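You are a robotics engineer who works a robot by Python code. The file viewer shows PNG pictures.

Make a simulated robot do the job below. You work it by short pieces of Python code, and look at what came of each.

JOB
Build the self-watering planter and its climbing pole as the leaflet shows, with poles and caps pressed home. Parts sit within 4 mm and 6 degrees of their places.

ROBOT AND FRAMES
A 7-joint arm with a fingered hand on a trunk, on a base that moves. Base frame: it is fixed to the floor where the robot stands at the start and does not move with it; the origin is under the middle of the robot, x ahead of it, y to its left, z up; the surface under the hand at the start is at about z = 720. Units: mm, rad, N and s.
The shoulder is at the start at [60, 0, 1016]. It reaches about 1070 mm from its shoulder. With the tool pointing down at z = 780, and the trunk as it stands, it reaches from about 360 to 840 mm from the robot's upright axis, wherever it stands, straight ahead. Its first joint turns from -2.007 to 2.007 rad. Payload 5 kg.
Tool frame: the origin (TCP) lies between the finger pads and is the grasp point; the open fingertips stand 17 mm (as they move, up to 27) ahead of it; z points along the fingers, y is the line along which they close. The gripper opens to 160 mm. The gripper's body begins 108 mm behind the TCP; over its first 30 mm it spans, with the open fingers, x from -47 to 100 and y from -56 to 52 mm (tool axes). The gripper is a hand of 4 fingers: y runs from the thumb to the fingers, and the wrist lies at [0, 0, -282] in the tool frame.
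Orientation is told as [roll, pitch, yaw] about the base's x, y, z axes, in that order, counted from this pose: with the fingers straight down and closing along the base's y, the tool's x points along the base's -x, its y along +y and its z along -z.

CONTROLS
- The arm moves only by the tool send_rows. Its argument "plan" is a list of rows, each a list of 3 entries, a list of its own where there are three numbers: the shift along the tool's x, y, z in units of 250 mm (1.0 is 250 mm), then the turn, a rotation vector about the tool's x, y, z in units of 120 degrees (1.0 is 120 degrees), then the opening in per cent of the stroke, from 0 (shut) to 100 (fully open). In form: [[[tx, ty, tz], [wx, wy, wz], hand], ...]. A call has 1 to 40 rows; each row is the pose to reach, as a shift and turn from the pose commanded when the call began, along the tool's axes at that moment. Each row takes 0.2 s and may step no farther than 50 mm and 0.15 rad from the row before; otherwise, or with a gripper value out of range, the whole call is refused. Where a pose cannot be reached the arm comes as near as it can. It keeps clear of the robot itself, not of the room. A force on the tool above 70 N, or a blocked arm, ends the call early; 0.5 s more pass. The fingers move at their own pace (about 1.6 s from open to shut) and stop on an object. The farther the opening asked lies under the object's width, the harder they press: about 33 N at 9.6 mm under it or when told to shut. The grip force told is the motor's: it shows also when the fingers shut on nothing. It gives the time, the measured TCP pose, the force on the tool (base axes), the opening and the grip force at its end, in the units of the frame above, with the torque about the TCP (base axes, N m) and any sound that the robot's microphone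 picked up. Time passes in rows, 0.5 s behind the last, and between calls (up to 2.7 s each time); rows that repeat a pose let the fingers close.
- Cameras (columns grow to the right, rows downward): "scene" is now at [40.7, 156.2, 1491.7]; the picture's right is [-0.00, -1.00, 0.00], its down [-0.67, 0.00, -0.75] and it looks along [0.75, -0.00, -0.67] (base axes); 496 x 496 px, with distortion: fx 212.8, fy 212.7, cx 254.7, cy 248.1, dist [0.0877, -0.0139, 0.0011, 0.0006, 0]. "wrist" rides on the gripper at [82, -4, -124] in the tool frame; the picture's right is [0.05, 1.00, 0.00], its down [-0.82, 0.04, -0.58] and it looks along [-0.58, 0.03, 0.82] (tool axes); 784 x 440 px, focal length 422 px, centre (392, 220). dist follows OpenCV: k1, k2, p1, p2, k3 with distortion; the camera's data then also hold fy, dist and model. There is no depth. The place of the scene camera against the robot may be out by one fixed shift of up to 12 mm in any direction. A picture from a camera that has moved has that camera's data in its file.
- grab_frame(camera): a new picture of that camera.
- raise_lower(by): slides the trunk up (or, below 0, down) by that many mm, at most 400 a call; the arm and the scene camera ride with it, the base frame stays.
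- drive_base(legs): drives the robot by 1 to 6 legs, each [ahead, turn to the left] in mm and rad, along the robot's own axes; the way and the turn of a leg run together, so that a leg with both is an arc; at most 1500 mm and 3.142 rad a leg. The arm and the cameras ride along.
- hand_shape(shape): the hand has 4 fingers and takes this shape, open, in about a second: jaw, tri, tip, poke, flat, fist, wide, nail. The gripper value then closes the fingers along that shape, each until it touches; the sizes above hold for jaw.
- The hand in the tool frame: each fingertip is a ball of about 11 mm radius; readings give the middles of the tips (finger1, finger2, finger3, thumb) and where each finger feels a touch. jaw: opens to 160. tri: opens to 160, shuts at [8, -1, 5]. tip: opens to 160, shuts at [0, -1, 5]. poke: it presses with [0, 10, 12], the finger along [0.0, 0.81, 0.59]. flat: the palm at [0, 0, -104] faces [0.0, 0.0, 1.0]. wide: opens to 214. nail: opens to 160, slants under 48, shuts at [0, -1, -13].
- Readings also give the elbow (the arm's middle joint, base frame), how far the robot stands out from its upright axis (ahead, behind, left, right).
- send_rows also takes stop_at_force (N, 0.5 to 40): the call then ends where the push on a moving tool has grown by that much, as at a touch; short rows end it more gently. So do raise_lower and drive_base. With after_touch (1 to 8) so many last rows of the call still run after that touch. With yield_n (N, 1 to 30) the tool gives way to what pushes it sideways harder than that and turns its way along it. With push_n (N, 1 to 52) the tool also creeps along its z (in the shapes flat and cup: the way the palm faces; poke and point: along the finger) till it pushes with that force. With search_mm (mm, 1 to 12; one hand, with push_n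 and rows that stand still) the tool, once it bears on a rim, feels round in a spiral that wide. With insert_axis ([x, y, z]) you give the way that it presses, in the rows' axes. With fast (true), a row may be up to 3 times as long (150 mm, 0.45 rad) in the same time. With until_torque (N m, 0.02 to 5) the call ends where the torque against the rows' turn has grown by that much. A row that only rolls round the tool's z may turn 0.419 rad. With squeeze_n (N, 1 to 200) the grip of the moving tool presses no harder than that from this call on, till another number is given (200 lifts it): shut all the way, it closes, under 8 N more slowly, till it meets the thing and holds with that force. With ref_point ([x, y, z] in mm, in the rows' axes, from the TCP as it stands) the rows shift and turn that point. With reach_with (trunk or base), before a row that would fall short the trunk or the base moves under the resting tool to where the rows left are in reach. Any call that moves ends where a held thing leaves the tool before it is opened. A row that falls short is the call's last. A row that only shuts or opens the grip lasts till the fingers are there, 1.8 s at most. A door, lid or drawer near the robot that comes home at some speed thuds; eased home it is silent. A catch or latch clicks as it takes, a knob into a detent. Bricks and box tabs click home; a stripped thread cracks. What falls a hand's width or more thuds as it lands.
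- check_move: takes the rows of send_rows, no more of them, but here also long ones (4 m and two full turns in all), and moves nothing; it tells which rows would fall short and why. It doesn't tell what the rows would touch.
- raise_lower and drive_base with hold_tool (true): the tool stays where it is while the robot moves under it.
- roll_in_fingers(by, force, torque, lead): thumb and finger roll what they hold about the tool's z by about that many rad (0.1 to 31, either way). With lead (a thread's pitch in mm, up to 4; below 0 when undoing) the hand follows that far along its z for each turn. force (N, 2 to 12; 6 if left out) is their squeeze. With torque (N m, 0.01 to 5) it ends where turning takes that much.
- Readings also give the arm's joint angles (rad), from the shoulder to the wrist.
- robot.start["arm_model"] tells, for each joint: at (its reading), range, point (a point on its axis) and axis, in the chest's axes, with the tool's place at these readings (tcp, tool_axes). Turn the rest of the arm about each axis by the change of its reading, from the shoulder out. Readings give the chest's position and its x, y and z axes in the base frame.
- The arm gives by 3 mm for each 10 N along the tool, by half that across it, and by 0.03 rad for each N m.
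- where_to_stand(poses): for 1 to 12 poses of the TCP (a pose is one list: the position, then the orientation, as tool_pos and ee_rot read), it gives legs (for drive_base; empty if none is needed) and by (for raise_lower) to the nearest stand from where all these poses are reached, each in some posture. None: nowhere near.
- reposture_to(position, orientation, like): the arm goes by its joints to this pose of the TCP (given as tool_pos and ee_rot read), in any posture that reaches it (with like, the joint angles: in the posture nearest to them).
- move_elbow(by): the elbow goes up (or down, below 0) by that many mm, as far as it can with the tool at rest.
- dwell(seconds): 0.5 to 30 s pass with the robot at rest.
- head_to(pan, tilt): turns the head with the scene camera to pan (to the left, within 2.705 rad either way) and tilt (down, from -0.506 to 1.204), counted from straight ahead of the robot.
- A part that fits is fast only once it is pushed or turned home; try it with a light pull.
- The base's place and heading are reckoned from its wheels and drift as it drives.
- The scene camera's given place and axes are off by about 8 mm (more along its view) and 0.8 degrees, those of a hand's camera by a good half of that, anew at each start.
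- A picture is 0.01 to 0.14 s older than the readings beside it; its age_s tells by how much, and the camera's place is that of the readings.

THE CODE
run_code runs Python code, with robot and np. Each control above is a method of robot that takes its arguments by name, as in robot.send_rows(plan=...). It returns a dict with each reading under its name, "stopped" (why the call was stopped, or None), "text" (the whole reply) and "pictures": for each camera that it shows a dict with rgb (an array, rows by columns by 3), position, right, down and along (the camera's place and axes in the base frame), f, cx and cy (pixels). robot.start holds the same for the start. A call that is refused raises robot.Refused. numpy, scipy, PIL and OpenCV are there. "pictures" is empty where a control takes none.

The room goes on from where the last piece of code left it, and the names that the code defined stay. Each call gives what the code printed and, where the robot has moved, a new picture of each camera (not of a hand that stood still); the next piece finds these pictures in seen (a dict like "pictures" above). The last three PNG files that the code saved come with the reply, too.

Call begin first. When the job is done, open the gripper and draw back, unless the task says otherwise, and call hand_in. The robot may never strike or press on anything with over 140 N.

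Request:
begin()

```text
The code runs in /workdir/runs/start0.
time_s: 0.0
tool_pos: [590.2, -197.3, 965.2]
ee_rot: [0.0, 0.0, 0.0]
force: [-0.7, 0.1, 0.7]
moment: [-0.01, 0.01, -0.02]
width: 160.0
finger_force: 0.0
shape: jaw
fingertips: [[29.7, 90.0, 7.0], [0.4, 90.7, 7.4], [-30.5, 90.2, 7.5], [0.2, -91.7, 3.5]]
joint angles: [0.396, 0.4, 0.052, 1.555, -0.422, 1.405, -2.311]
elbow: [233.6, -69.5, 1357.7]
trunk travel left (down, up): [-625.0, 365.0]
robot x, y, heading: [1.5, 0.6, 0.002]
stands out: [657.0, 302.0, 345.0, 345.0]
chest position: [0.4, -0.2, 1016.8]
chest axes: [[1.0, 0.0, -0.0001], [0.0, 1.0, 0.0], [0.0001, 0.0, 1.0]]
head pan, tilt: [-0.003, 0.728]
at 0 s; pictures: scene, wrist
```

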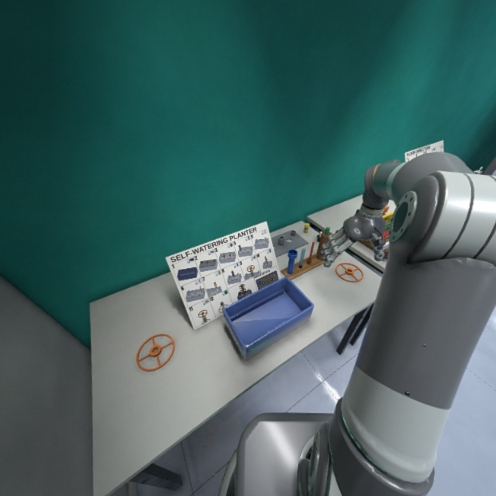

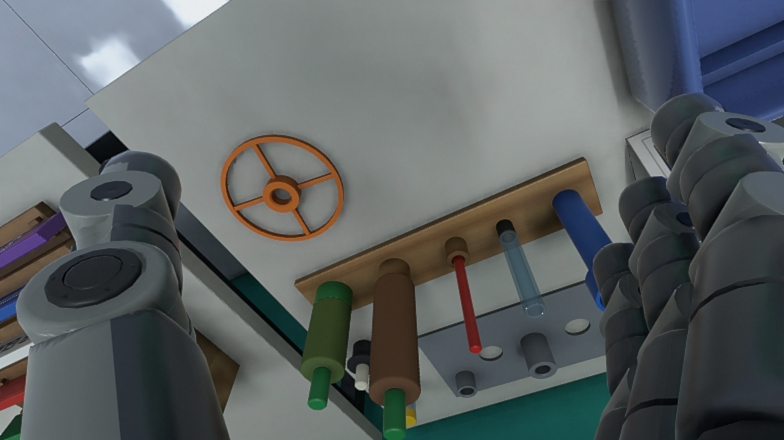

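```python
import numpy as np, cv2, json
from PIL import Image
s=robot.start
print(s.keys())
for k,v in s['pictures'].items():
    print(k,{kk:(vv if kk!='rgb' else vv.shape) for kk,vv in v.items()})
print(s['arm_model'])
im=s['pictures']['scene']['rgb']
Image.fromarray(im[190:400,120:400]).resize((1400,1050),Image.LANCZOS).save('a.png')
```

```text
dict_keys(['stopped', 'text', 'time_s', 'tool_pos', 'ee_rot', 'force', 'moment', 'width', 'finger_force', 'shape', 'fingertips', 'joint angles', 'elbow', 'trunk travel left (down, up)', 'robot x, y, heading', 'stands out', 'chest position', 'chest axes', 'head pan, tilt', 'pictures', 'arm_model'])
scene {'position': array([  40.7,  156.2, 1491.7]), 'right': array([-0.003, -1.   ,  0.   ]), 'down': array([-0.6654,  0.002 , -0.7465]), 'along': array([ 0.7465, -0.0023, -0.6654]), 'f': 212.8, 'cx': 254.7, 'cy': 248.1, 'fy': 212.7, 'dist': array([ 0.0877, -0.0139,  0.0011,  0.0006,  0.    ]), 'model': 'radial', 'age_s': 0.09, 'rgb': (496, 496, 3)}
wrist {'position': array([ 508.4, -201.2, 1089.6]), 'right': array([-5.110e-02,  9.987e-01, -3.000e-04]), 'down': array([0.8154, 0.0419, 0.5774]), 'along': array([ 0.5766,  0.0294, -0.8165]), 'f': 422.3, 'cx': 392.0, 'cy': 220.0, 'age_s': 0.077, 'rgb': (440, 784, 3)}
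{'at': [0.39549, 0.39881, 0.05219, 1.55544, -0.42254, 1.40534, -2.31082], 'range': [[-1.95477, 1.95477], [-0.31416, 2.70526], [-2.56563, 2.56563], [0.03491, 2.56563], [-2.86234, 2.86234], [-2.86234, 2.86234], [-3.00197, 3.00197]], 'point': [[59.9, 0.0, -99.9], [59.9, 0.0, 0.1], [101.5, -17.3, 107.0], [232.9, -70.0, 341.3], [356.6, -114.5, 330.9], [590.5, -197.0, 231.1], [590.5, -197.0, 161.1]], 'axis': [[0.0001, 0.0, -1.0], [0.3852, 0.9228, 0.0], [0.3583, -0.1496, 0.9215], [0.3404, 0.9401, 0.0202], [0.8748, -0.3087, -0.3735], [0.5839, 0.6395, -0.5001], [0.0001, 0.0, -1.0]], 'slides': [False, False, False, False, False, False, False], 'tcp': [590.5, -197.0, -50.6], 'tool_axes': [[-1.0, -0.0001, -0.0001], [-0.0001, 1.0, 0.0], [0.0001, 0.0, -1.0]]}
at 0 s; pictures: a.png
```

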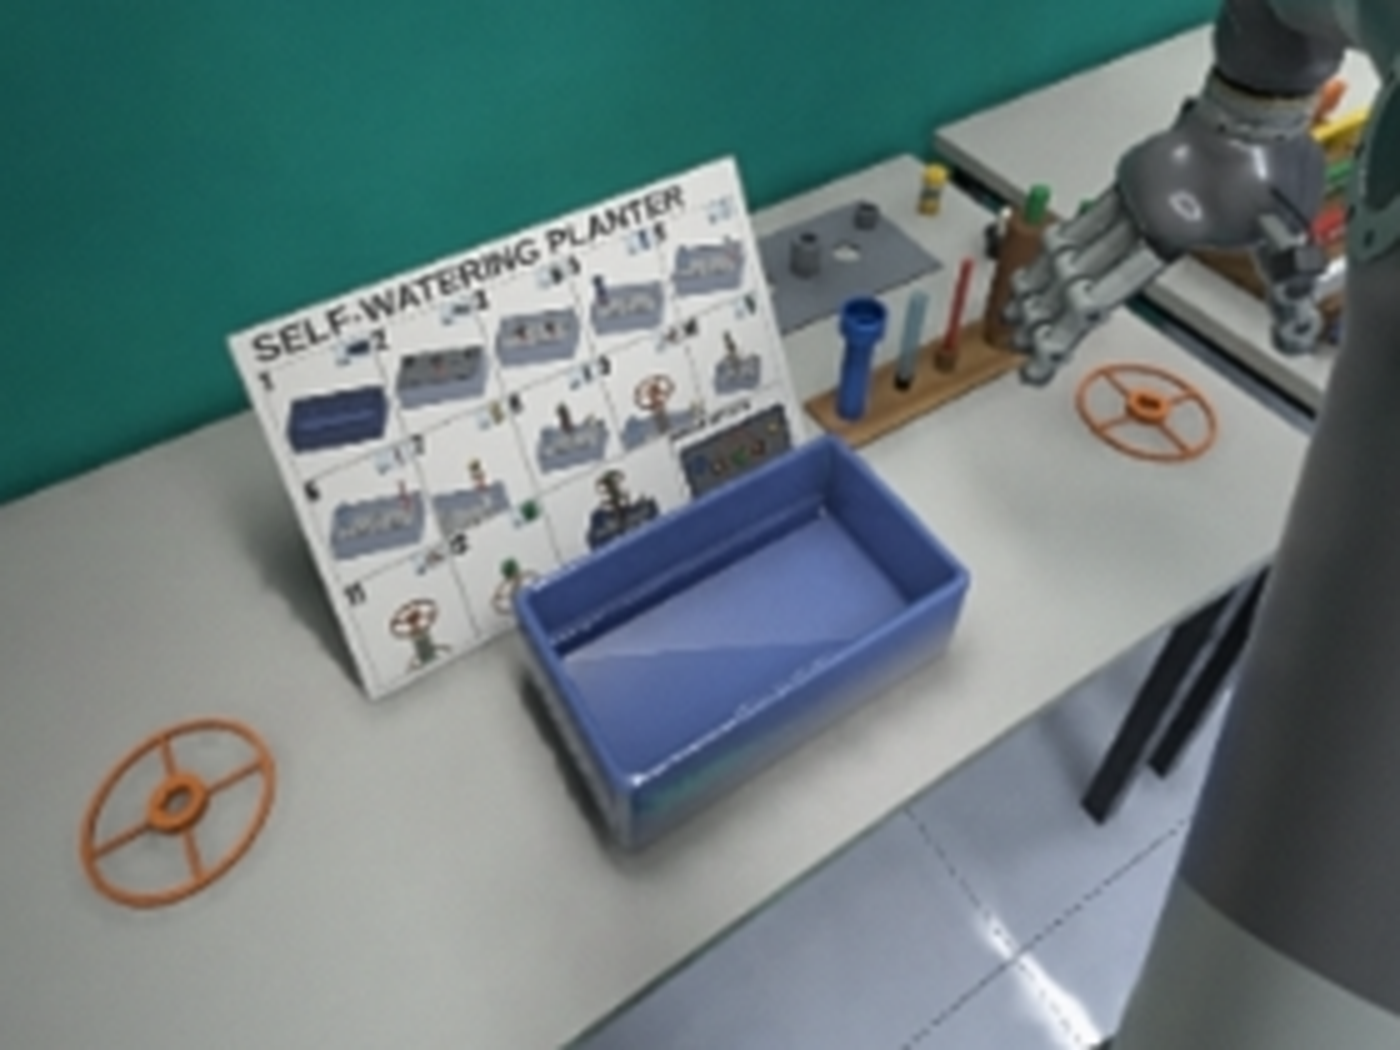

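```python
from scipy.spatial.transform import Rotation as Rot
np.set_printoptions(precision=3,suppress=True,linewidth=160)
R0=np.diag([-1.,1,-1])
def rpy2R(r): return Rot.from_euler('xyz',r).as_matrix()@R0
def R2rpy(R): return Rot.from_matrix(R@R0.T).as_euler('xyz')
def ray(c,u,v):
    if 'dist' in c:
        K=np.array([[c['f'],0,c['cx']],[0,c.get('fy',c['f']),c['cy']],[0,0,1.]])
        p=cv2.undistortPoints(np.array([[[u,v]]],float),K,np.array(c['dist'],float))[0,0]
    else: p=[(u-c['cx'])/c['f'],(v-c['cy'])/c['f']]
    d=np.array(c['right'])*p[0]+np.array(c['down'])*p[1]+np.array(c['along'])
    return np.array(c['position'],float),d/np.linalg.norm(d)
def onz(c,u,v,z):
    o,d=ray(c,u,v); return o+d*(z-o[2])/d[2]
def proj(c,P):
    P=np.atleast_2d(np.array(P,float))-c['position']
    X=np.stack([P@c['right'],P@c['down'],P@c['along']],1)
    x=X[:,0]/X[:,2];y=X[:,1]/X[:,2]
    if 'dist' in c:
        k1,k2,p1,p2,k3=c['dist'];r2=x*x+y*y;f=1+k1*r2+k2*r2**2+k3*r2**3
        x,y=x*f+2*p1*x*y+p2*(r2+2*x*x),y*f+p1*(r2+2*y*y)+2*p2*x*y
    return np.stack([c['f']*x+c['cx'],c.get('fy',c['f'])*y+c['cy']],1)
def tri(obs):
    A=np.zeros((3,3));b=np.zeros(3);rs=[]
    for c,u,v in obs:
        o,d=ray(c,u,v);M=np.eye(3)-np.outer(d,d);A+=M;b+=M@o;rs.append((o,M))
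    P=np.linalg.solve(A,b)
    return P,[round(float(np.linalg.norm(M@(P-o))),2) for o,M in rs]
S0=s['pictures']['scene'];W0=s['pictures']['wrist']
def z5(u,v): return (120+u/5-0.4,190+v/5-0.4)
for n,(u,v,z) in dict(leafBL=(372,697,720),wheelL=(178,803,725),wheelR=(1148,405,725),tubFL=(632,845,720),tubFLtop=(628,780,800),tubFRtop=(968,577,800),tubBRtop=(833,437,800),tubBLtop=(515,593,800),tabBR=(910,155,720),tabFR=(1320,470,720),edge1=(570,1045,720),edge2=(1270,565,720),back=(0,505,720),plate=(850,255,720),blue=(852,415,730)).items():
    print(n,onz(S0,*z5(u,v),z))
print(onz(W0,282,190,728),onz(W0,86,102,720))
print(tri([(S0,*z5(1148,403)),(W0,282,190)]))
for z in (850,880,900,920): print(z,onz(S0,*z5(230,335),z),onz(S0,*z5(733,156),z))
```

```text
leafBL [448.762 383.916 720.   ]
wheelL [373.873 497.89  725.   ]
wheelR [ 738.616 -296.167  725.   ]
tubFL [342.818 184.898 720.   ]
tubFLtop [349.66  185.602 800.   ]
tubFRtop [497.967 -62.781 800.   ]
tubBRtop [632.795  21.318 800.   ]
tubBLtop [484.283 273.127 800.   ]
tabBR [1167.604 -144.27   720.   ]
tabFR [ 666.556 -422.091  720.   ]
edge1 [234.276 218.5   720.   ]
edge2 [ 566.554 -337.044  720.   ]
back [631.854 740.207 720.   ]
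plate [969.742 -44.16  720.   ]
blue [719.923 -13.454 730.   ]
[ 732.749 -299.763  728.   ] [ 654.251 -468.099  720.   ]
(array([ 737.232, -298.359,  725.69 ]), [3.49, 3.49])
850 [707.316 535.576 850.   ] [977.414  92.553 850.   ]
880 [676.151 517.84  880.   ] [933.622  95.529 880.   ]
900 [655.375 506.016 900.   ] [904.427  97.513 900.   ]
920 [634.598 494.191 920.   ] [875.232  99.496 920.   ]
at 0 s; pictures: none, as the robot has not moved
```

```python
last=dict(s)
def upd(r):
    global last
    last=r; return r
def cur():
    return np.array(last['tool_pos'],float),rpy2R(last['ee_rot'])
HAND=[100.]
def rows_to(way,hand=None,step=45,astep=0.13,start=None):
    p0,Rc=cur() if start is None else start
    h=HAND[0] if hand is None else hand
    rows=[];pa,Ra=p0,Rc
    for p,R in way:
        p=np.array(p,float); R=Ra if R is None else R
        rv=Rot.from_matrix(Ra.T@R).as_rotvec()
        n=max(1,int(np.ceil(max(np.linalg.norm(p-pa)/step,np.linalg.norm(rv)/astep))))
        for i in range(1,n+1):
            pi=pa+(p-pa)*i/n;Ri=Ra@Rot.from_rotvec(rv*i/n).as_matrix()
            rows.append([list(map(float,Rc.T@(pi-p0)/250)),list(map(float,Rot.from_matrix(Rc.T@Ri).as_rotvec()/np.radians(120))),float(h)])
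        pa,Ra=p,R
    return rows
def brief(r):
    print('t',r.get('time_s'),'pos',r['tool_pos'],'rot',r['ee_rot'],'F',r['force'],'M',r['moment'],'w',r['width'],'ff',r['finger_force'],'stopped:',r['stopped'])
def go(p,R=None,hand=None,step=45,astep=0.13,hold=0,quiet=False,**kw):
    return goway([(p,R)],hand,step,astep,hold,quiet,**kw)
def goway(way,hand=None,step=45,astep=0.13,hold=0,quiet=False,**kw):
    if hand is not None: HAND[0]=hand
    rows=rows_to(way,hand,step,astep)
    rows+= [rows[-1]]*hold
    assert len(rows)<=40,len(rows)
    r=upd(robot.send_rows(plan=rows,**kw))
    if not quiet: brief(r)
    return r
def chk(way):
    rows=rows_to(way,step=120,astep=0.4)
    r=robot.check_move(plan=rows); print(r['text']); return r
Rs=rpy2R(s['ee_rot'])
CAMP=np.array([82.,-4,-124])
CAMR=np.stack([Rs.T@W0['right'],Rs.T@W0['down'],Rs.T@W0['along']],1)
print(CAMR, Rs.T@(W0['position']-np.array(s['tool_pos'])))
def Rt(yaw,tilt=0,roll=0):
    # tilt>0: fingers lean forward (along yaw heading)
    return Rot.from_euler('z',yaw).as_matrix()@Rot.from_euler('y',-tilt).as_matrix()@Rot.from_euler('x',roll).as_matrix()@R0
def lookpose(target,dist,R):
    c=np.array(target,float)-dist*(R@CAMR[:,2])
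    return c-R@CAMP
R=Rt(0.54,0.2)
p=lookpose([640,242,830],400,R);print(p)
chk([([590,-197,1040],None),(p,R)])
```

```text
[[ 0.051 -0.815 -0.577]
 [ 0.999  0.042  0.029]
 [ 0.    -0.577  0.817]] [  81.8   -3.9 -124.4]
[484.518 139.752 999.031]
every row is in reach
fingertips at the last pose, as now bent (base frame): [[415.0, 203.0, 986.0], [440.0, 218.0, 992.0], [465.0, 233.0, 998.0], [533.0, 62.0, 995.0]]
at 0 s; pictures: scene, wrist
```

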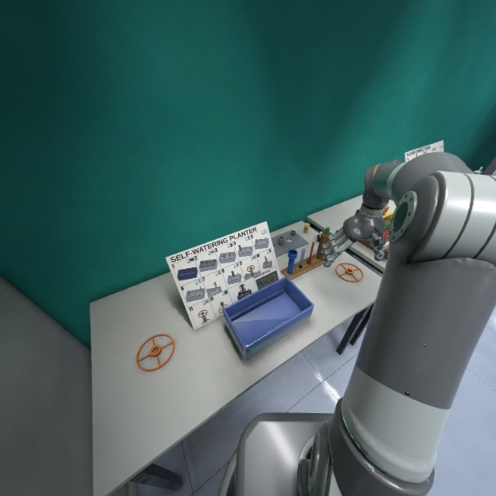

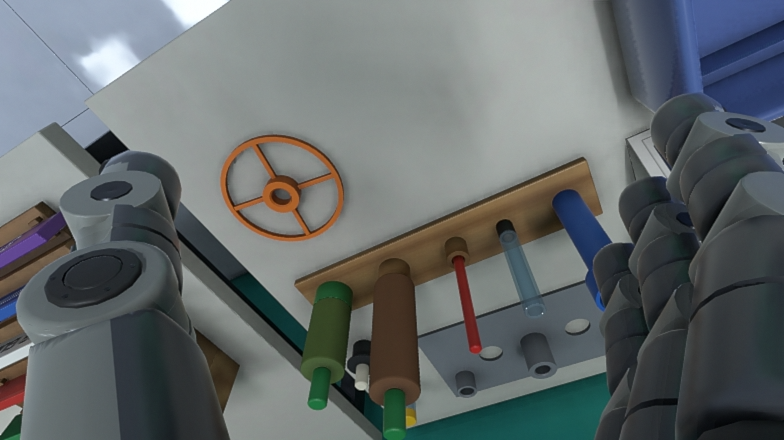

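```python
PICS={}
def snap(name,cam='wrist'):
    r=robot.grab_frame(camera=cam); c=r['pictures'][cam]; PICS[name]=c; return c
def show(c,fn='a.png',box=None,k=2,flip=True):
    im=c['rgb']
    if box: im=im[box[1]:box[3],box[0]:box[2]]
    if flip: im=im[::-1,::-1]
    Image.fromarray(np.ascontiguousarray(im)).resize((int(im.shape[1]*k),int(im.shape[0]*k)),Image.LANCZOS).save(fn)
goway([([590,-197,1040],None),(p+[0,0,30],R),(p,R)])
c=snap('leaf0');show(c)
```

```text
t 2.7 pos [485.5, 138.4, 998.1] rot [-0.006, -0.199, 0.537] F [-0.3, -0.7, 0.9] M [-0.01, -0.03, 0.01] w 160.0 ff 0.0 stopped: None
at 3 s; pictures: scene, wrist, a.png
```

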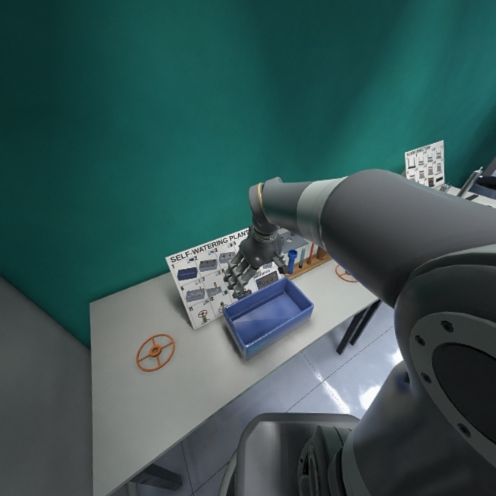

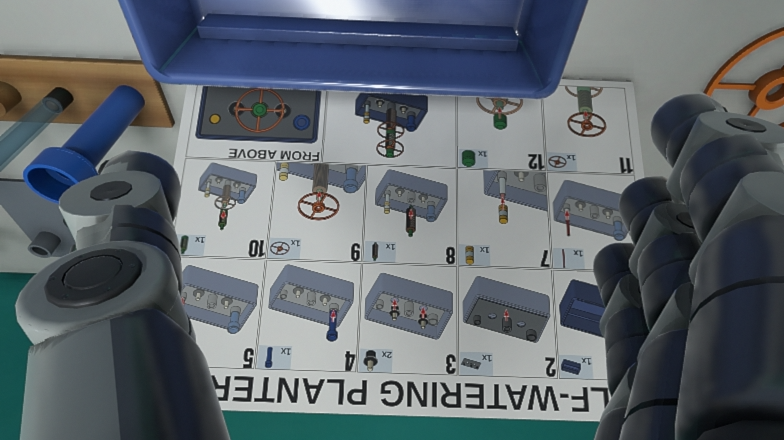

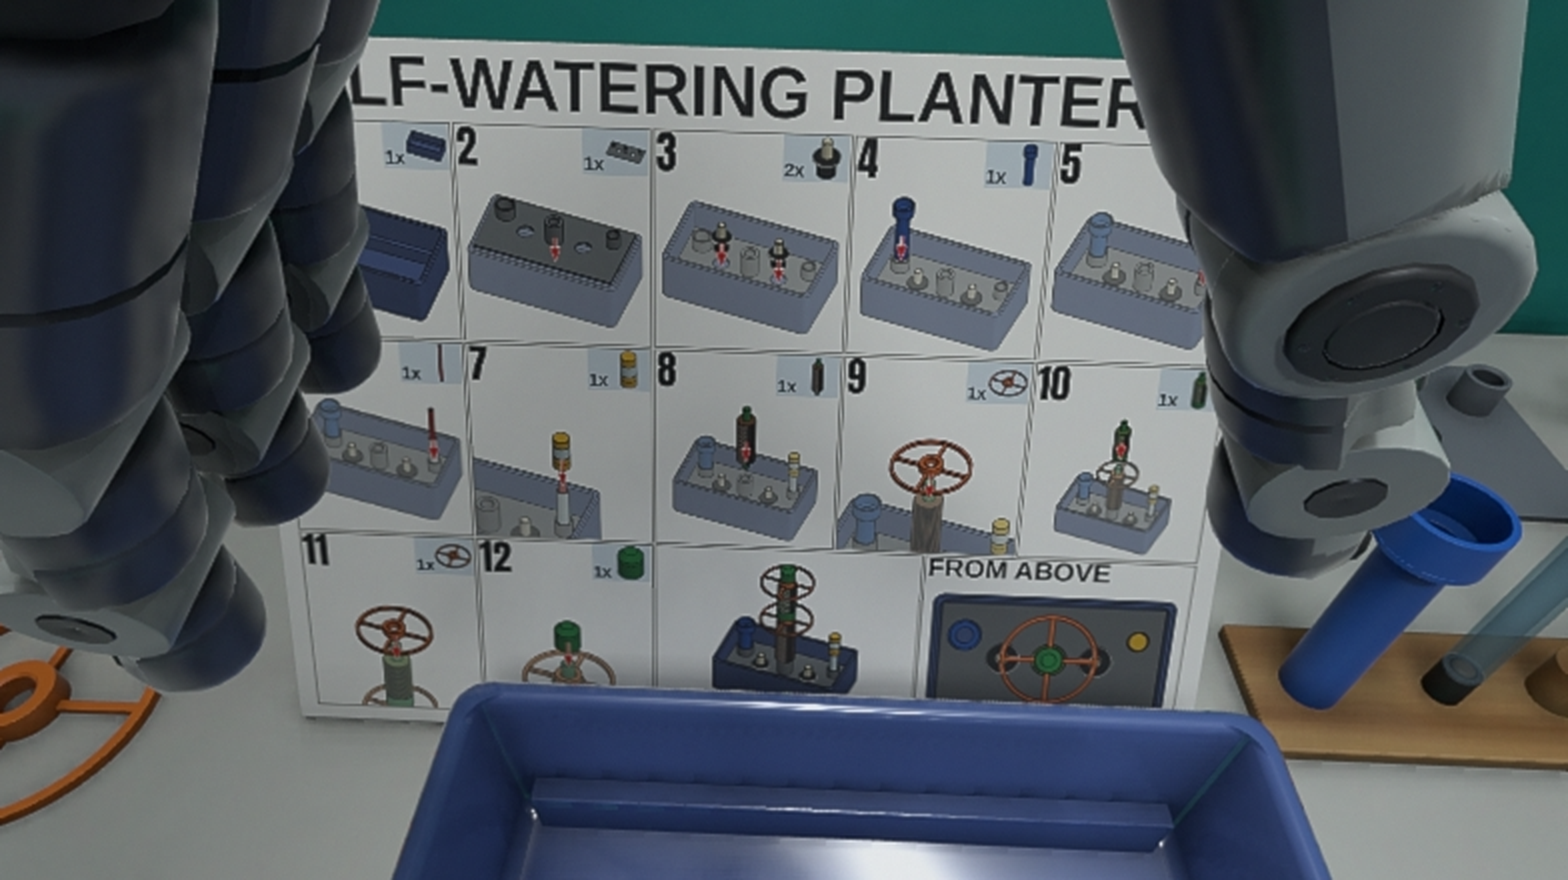

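```python
U=np.array([np.cos(0.54),np.sin(0.54),0]);V=np.array([-np.sin(0.54),np.cos(0.54),0]);Z=np.array([0,0,1.])
go(p+V*90+Z*10+U*20,R)
c=snap('leaf1');show(c)
```

```text
t 3.8 pos [454.8, 226.5, 1009.2] rot [0.002, -0.201, 0.542] F [-0.3, -0.4, -0.5] M [0.02, 0.0, 0.01] w 160.0 ff 0.2 stopped: None
at 4 s; pictures: scene, wrist, a.png
```

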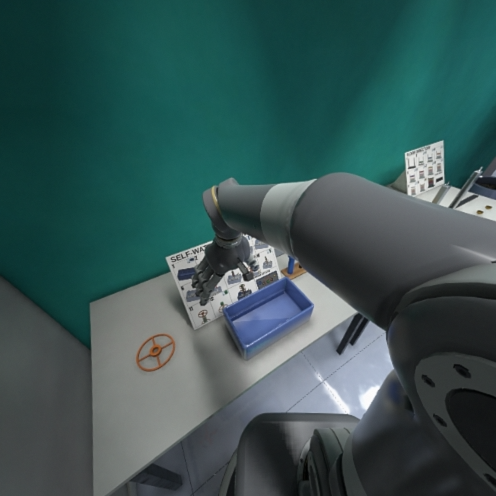

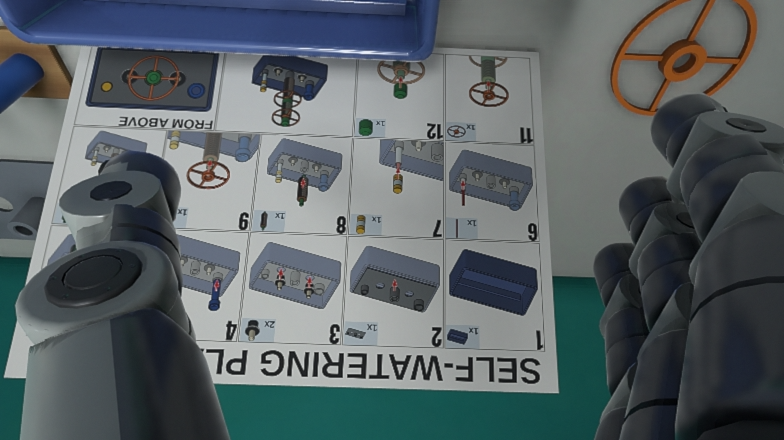

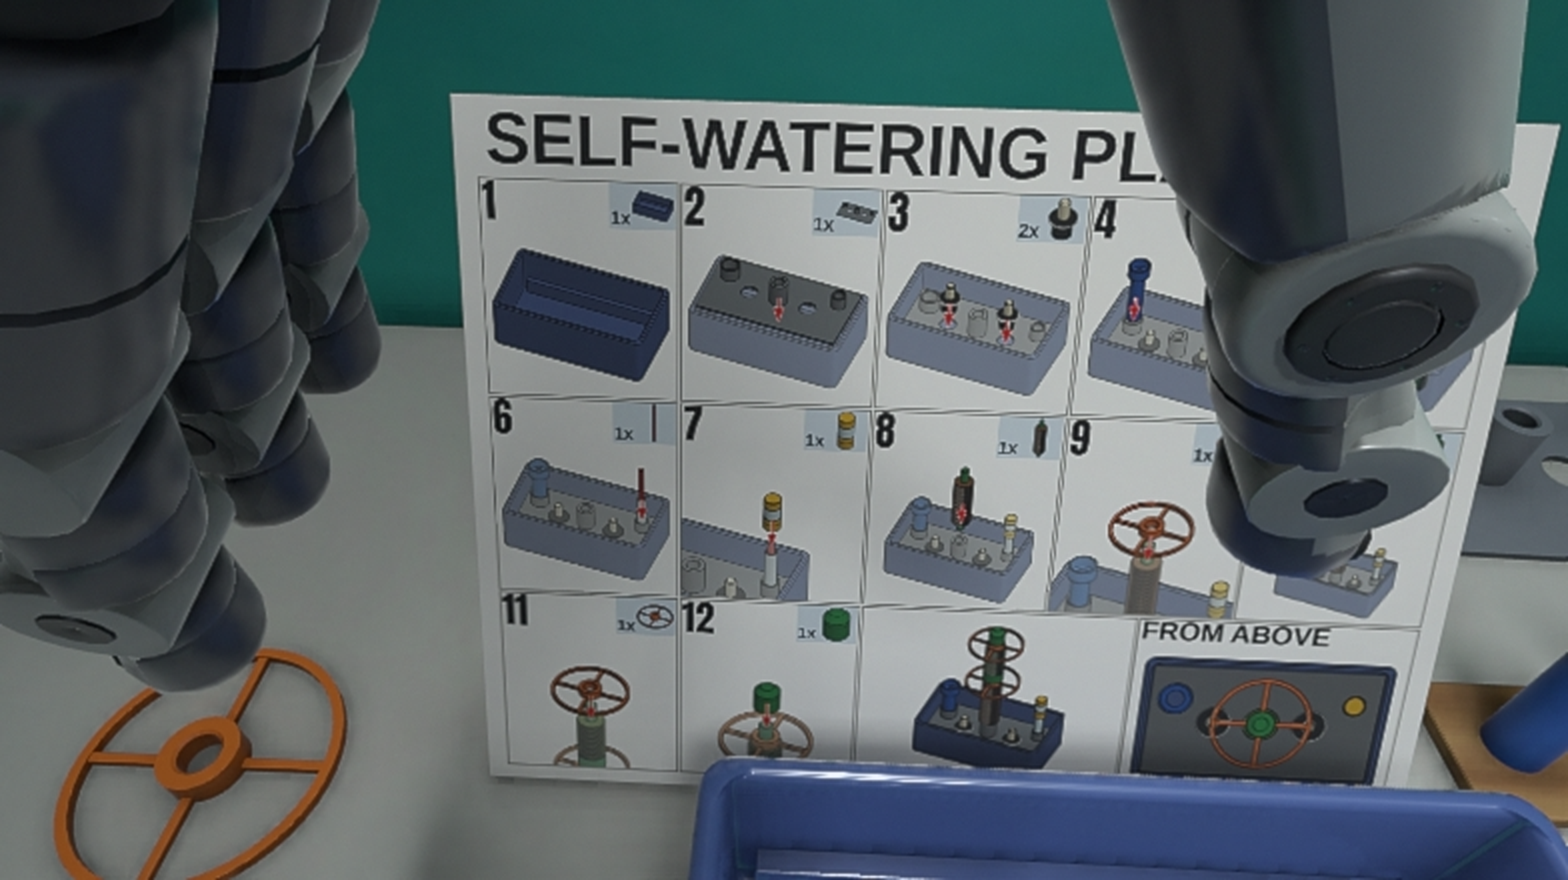

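```python
def f2(u,v,k=2): return (784-0.5-(u+0.5)/k, 440-0.5-(v+0.5)/k)
A,B=PICS['leaf0'],PICS['leaf1']
def uv(P): P=np.array(P); return np.array([P@U,P@V,P[2]])
def xyz(u,v,z): return U*u+V*v+Z*z
pts={}
for n,(a,b) in dict(BL=((303,716),(491,775)),g23=((655,129),(884,190)),g78=((655,543),(862,606)),yel=((1137,641),(1354,706)),n2=((453,123),(681,184)),tubBL=((480,685),(728,759)),ledgeL=((537,781),(757,850))).items():
    P,e=tri([(A,*f2(*a)),(B,*f2(*b))]);pts[n]=P;print(n,P,uv(P),e)
```

```text
BL [442.402 381.624 725.761] [575.659  99.868 725.761] [0.85, 0.85]
g23 [645.383 306.437 960.905] [711.101 -68.981 960.905] [0.44, 0.44]
g78 [568.789 259.537 811.493] [621.293 -69.828 811.493] [0.42, 0.42]
yel [666.878  63.96  778.159] [ 604.871 -288.007  778.159] [0.51, 0.51]
n2 [599.963 371.397 963.164] [705.542  10.088 963.164] [0.69, 0.69]
tubBL [474.417 261.6   825.019] [541.41  -19.538 825.019] [1.26, 1.26]
ledgeL [474.944 250.207 758.882] [536.004 -29.581 758.882] [1.03, 1.03]
at 4 s; pictures: none, as the robot has not moved
```

```python
R=Rt(0.54,0.2)
p=lookpose(xyz(670,-30,895),250,R);print(uv(p))
go(p,R,hold=1);c=snap('leaf2');show(c,'a.png',box=(150,20,640,440),k=3)
p=lookpose(xyz(680,-200,895),250,R);print(uv(p))
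go(p,R,hold=1);c=snap('leaf3');show(c,'b.png',box=(150,20,640,440),k=3)
R=Rt(0.54,0.0)
p=lookpose(xyz(615,-220,795),260,R);print(uv(p))
go(p,R,hold=1);c=snap('leaf4');show(c,'c.png',box=(150,20,640,440),k=3)
```

```text
[593.17  -33.35  961.181]
t 4.8 pos [522.3, 276.0, 962.3] rot [0.004, -0.199, 0.541] F [-0.7, 0.0, 0.7] M [0.01, -0.04, -0.02] w 160.0 ff 0.1 stopped: None
[ 603.17  -203.35   961.181]
t 6.2 pos [623.2, 137.2, 959.7] rot [0.001, -0.202, 0.538] F [0.4, 1.4, 0.0] M [-0.03, -0.01, -0.03] w 160.0 ff 0.0 stopped: None
[ 547.084 -223.644  883.29 ]
t 7.5 pos [585.1, 91.7, 883.1] rot [0.001, -0.005, 0.537] F [0.7, 0.0, -0.1] M [-0.01, 0.06, 0.02] w 160.0 ff 0.0 stopped: None
at 7 s; pictures: scene, wrist, a.png, b.png, c.png
```

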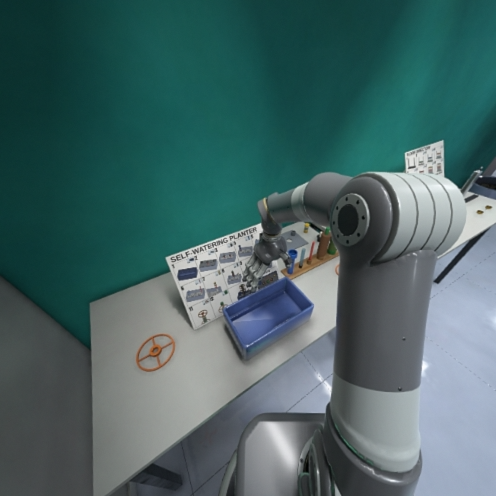

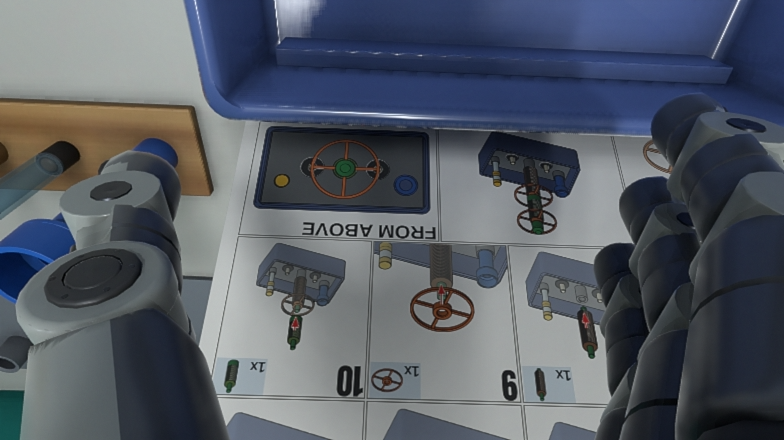

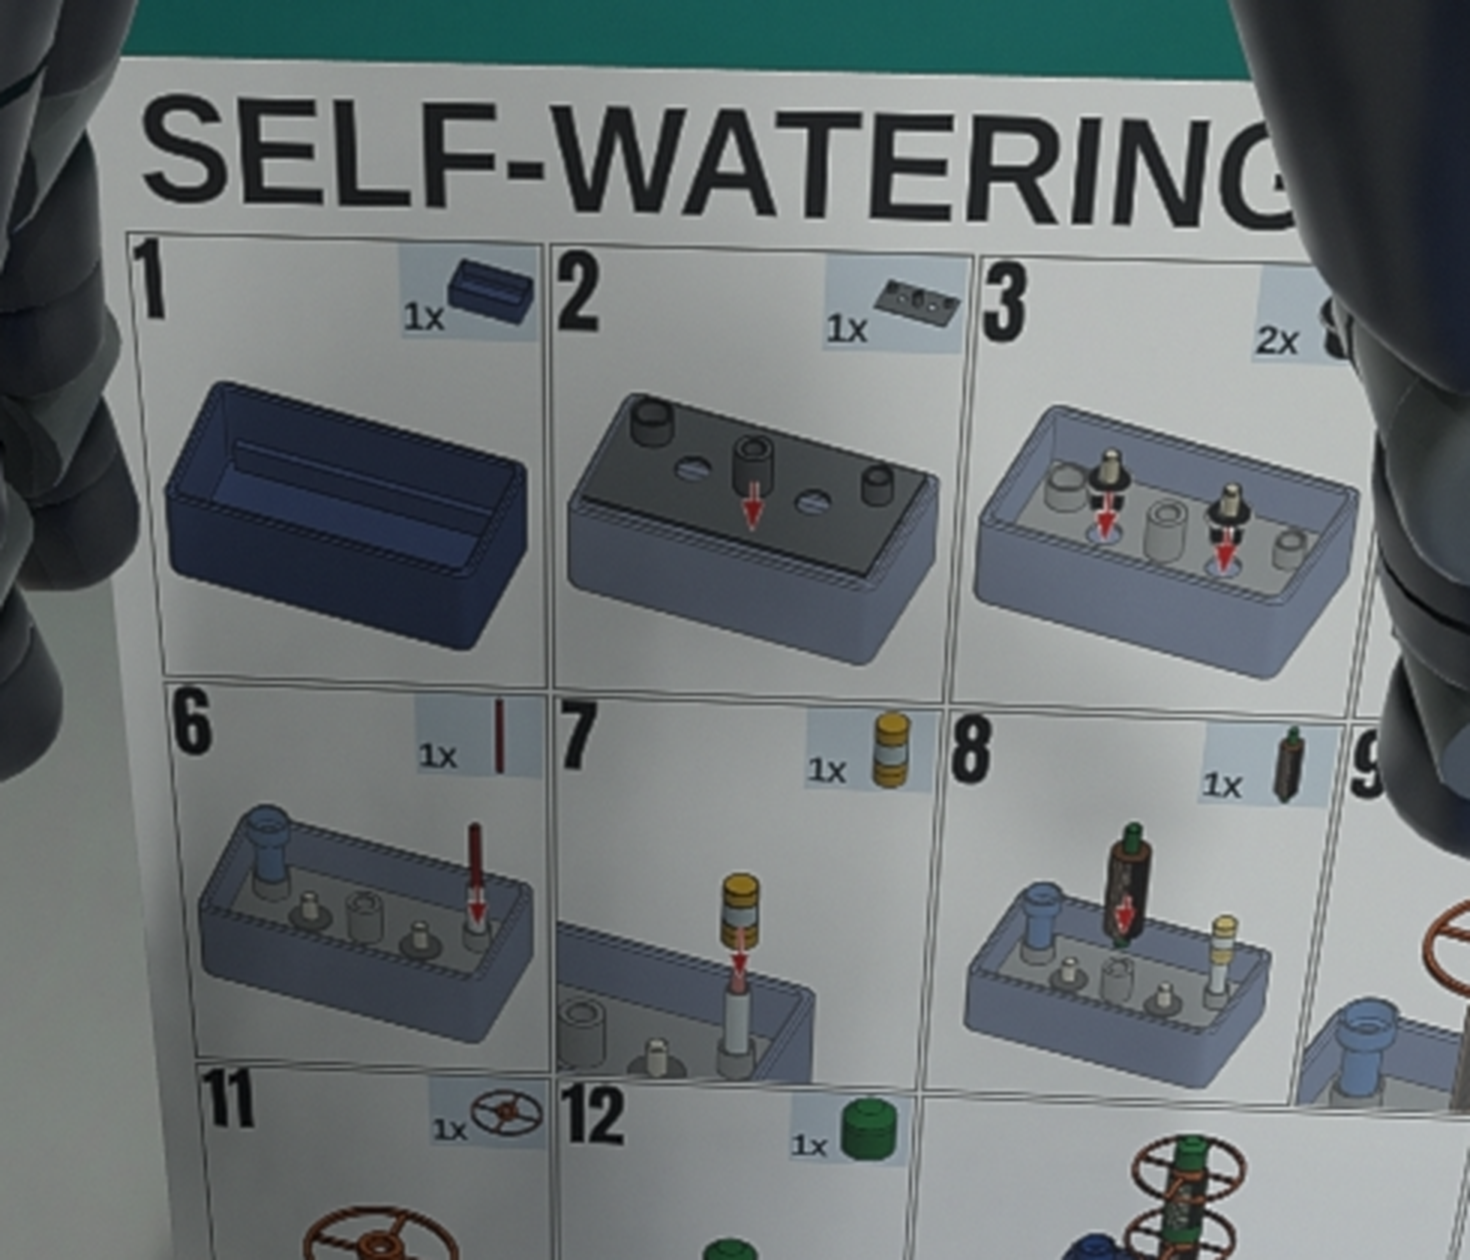

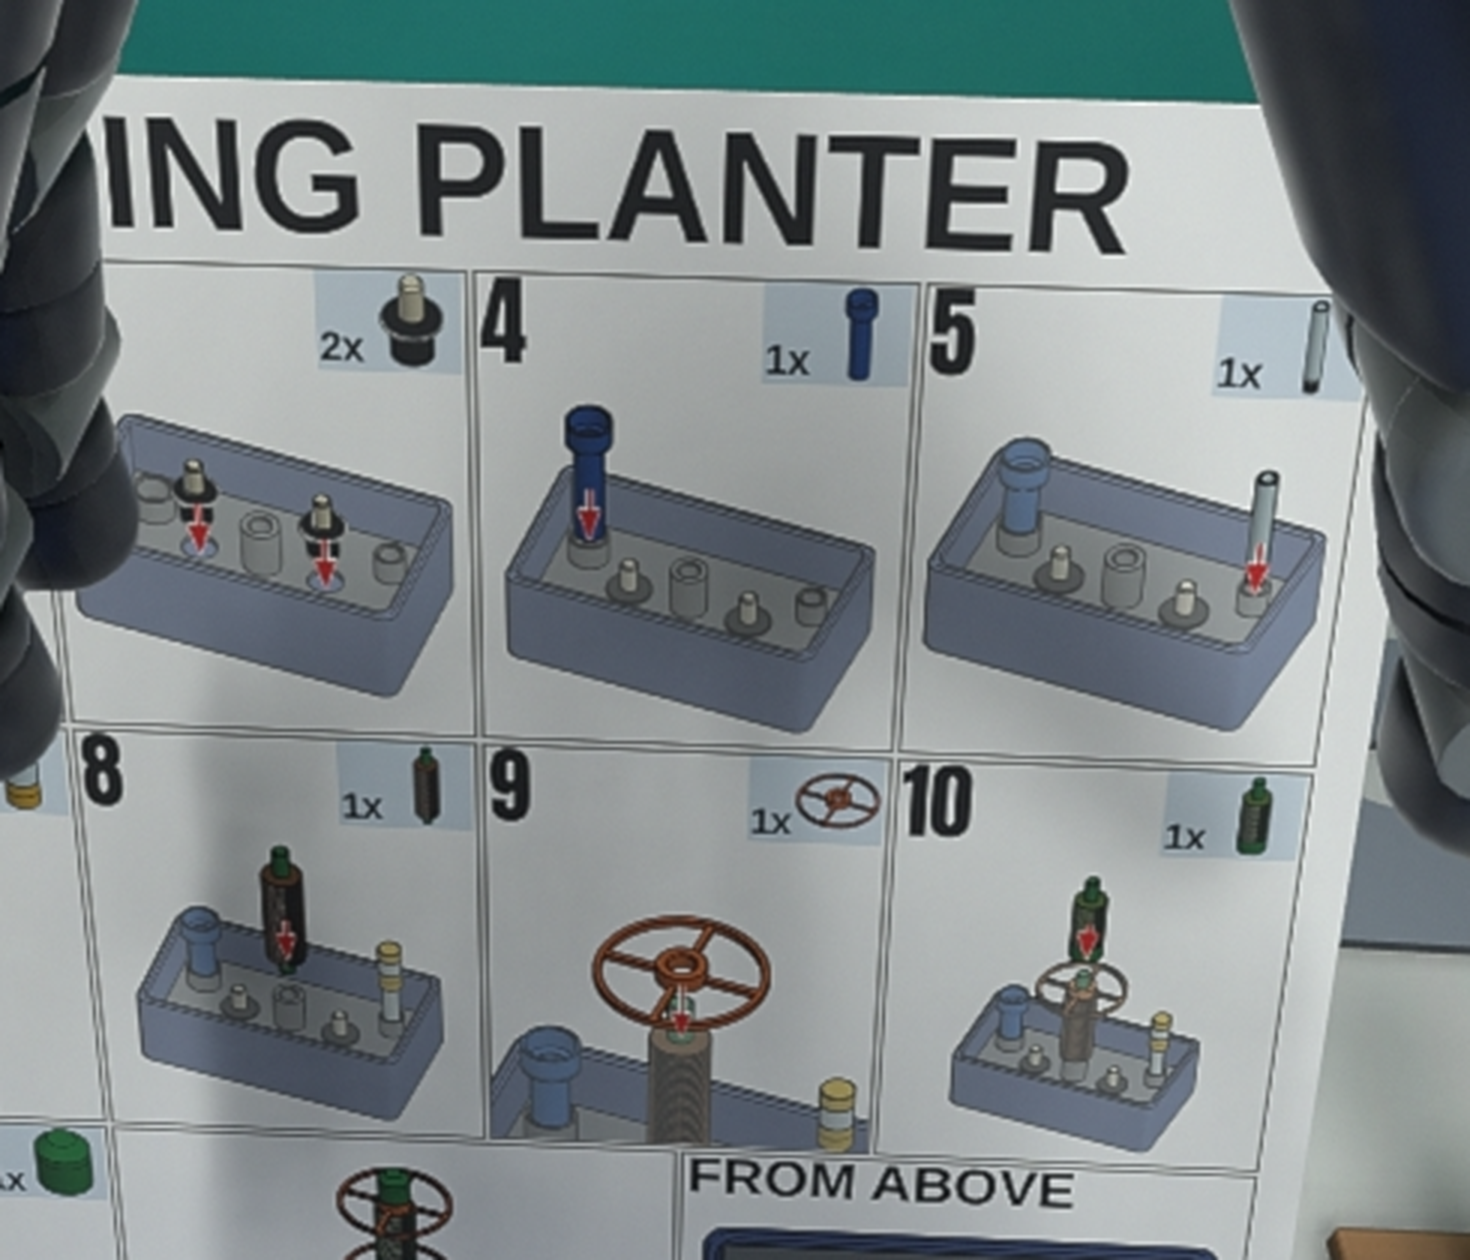

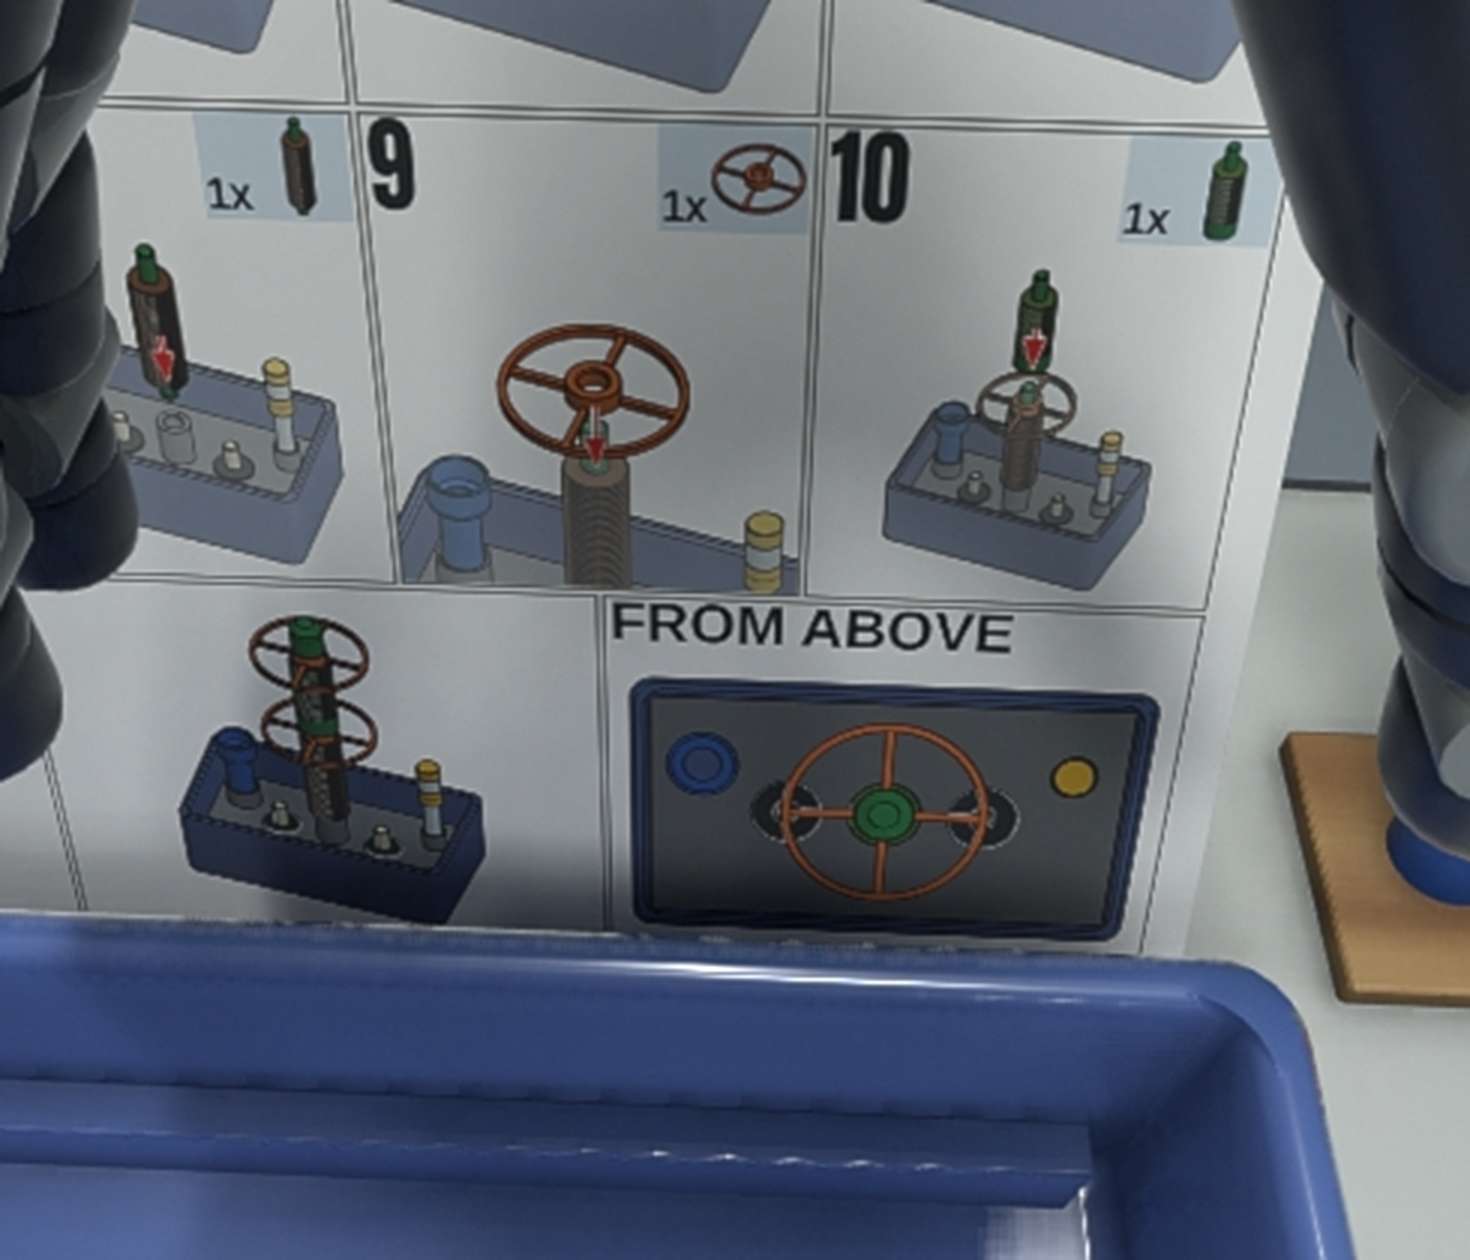

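```python
R=Rt(0.54,0.0)
goway([(xyz(520,-224,1000),R),(xyz(560,-500,1020),R)],hold=1);c=snap('p0');show(c,'a.png')
R=Rt(0.54,-0.3)
chk([(xyz(720,-560,1000),R)])
```

```text
t 10.2 pos [736.5, -139.7, 1020.7] rot [-0.003, 0.008, 0.549] F [-0.5, -0.2, 0.9] M [-0.02, 0.0, 0.0] w 160.0 ff 0.0 stopped: None
would fall short: row 1, 2 (row 1: joint 7 at its end (1 is at the shoulder); short by 63.0 mm and 0.105 rad; no clear posture reaches the last pose from here; it does with the base 200.0 mm ahead and 0.0 to the left and the trunk moved by 300.0; with reach_with the robot looks for a place from which the rows are in reach)
fingertips at the last pose, as now bent (base frame): [[837.0, -50.0, 1005.0], [862.0, -35.0, 996.0], [886.0, -21.0, 988.0], [955.0, -191.0, 998.0]]
at 10 s; pictures: scene, wrist, a.png
```

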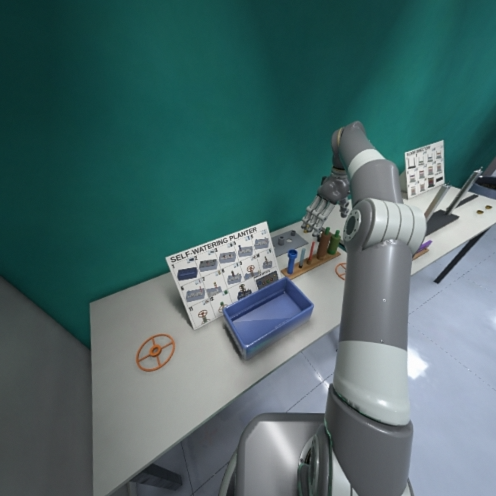

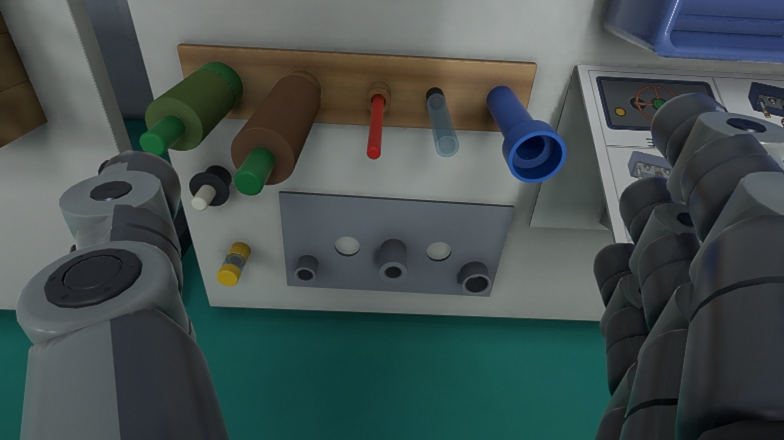

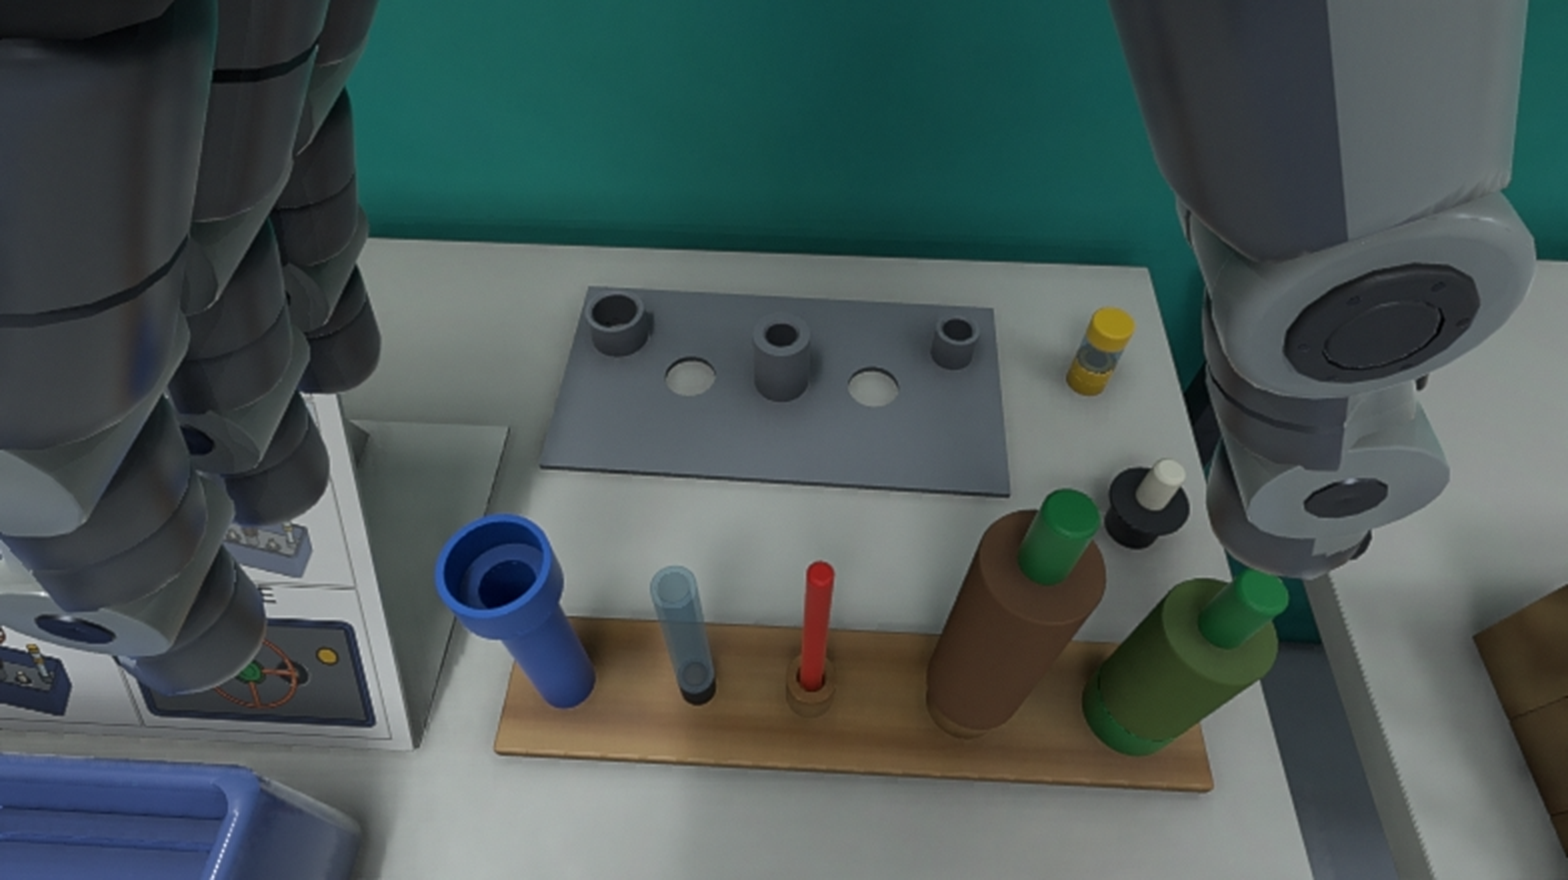

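```python
c=PICS['p0']
for n,(u,v,z) in dict(deck=(781,380,726),d1=(541,467,726),d2=(1009,493,726),d3=(993,309,726),d4=(589,287,726),yel=(1087,380,723),wick=(1131,530,723),blue=(563,683,735),clear=(697,690,735),red=(810,697,735),brown=(965,710,735),green=(1134,715,735),tabBR=(1148,268,722),stand=(510,427,722)).items():
    print(n,uv(onz(c,*f2(u,v),z)))
for px in [(340,353),(352,343),(180,483),(300,413),(245,425)]:
    print(px,uv(onz(S0,*px,0)),uv(onz(S0,*px,300)))
R=Rt(0.54,0.0)
goway([(xyz(560,-450,1130),R),(xyz(680,-150,1150),R)],hold=1);c=snap('b0');show(c,'a.png')
```

```text
deck [ 816.048 -482.053  726.   ]
d1 [ 741.969 -344.351  726.   ]
d2 [ 740.399 -618.958  726.   ]
d3 [ 886.014 -621.809  726.   ]
d4 [ 890.054 -344.796  726.   ]
yel [ 830.18 -677.67  723.  ]
wick [ 721.743 -686.649  723.   ]
blue [ 611.841 -386.499  735.   ]
clear [ 612.272 -452.852  735.   ]
red [ 612.094 -508.37   735.   ]
brown [ 610.201 -583.612  735.   ]
green [ 612.595 -665.007  735.   ]
tabBR [ 936.467 -736.374  722.   ]
stand [ 772.298 -317.319  722.   ]
(340, 353) [ 358.784 -695.661    0.   ] [ 309.8   -533.019  300.   ]
(352, 343) [ 363.927 -817.737    0.   ] [ 313.908 -630.544  300.   ]
(180, 483) [352.759 366.345   0.   ] [304.986 315.404 300.   ]
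(300, 413) [ 254.354 -261.205    0.   ] [ 226.372 -185.938  300.   ]
(245, 425) [366.303  22.106   0.   ] [315.807  40.396 300.   ]
t 13.4 pos [658.8, 222.0, 1154.5] rot [0.003, -0.002, 0.536] F [1.0, 0.1, 0.8] M [-0.04, 0.02, -0.03] w 160.0 ff 0.1 stopped: None
at 13 s; pictures: scene, wrist, a.png
```

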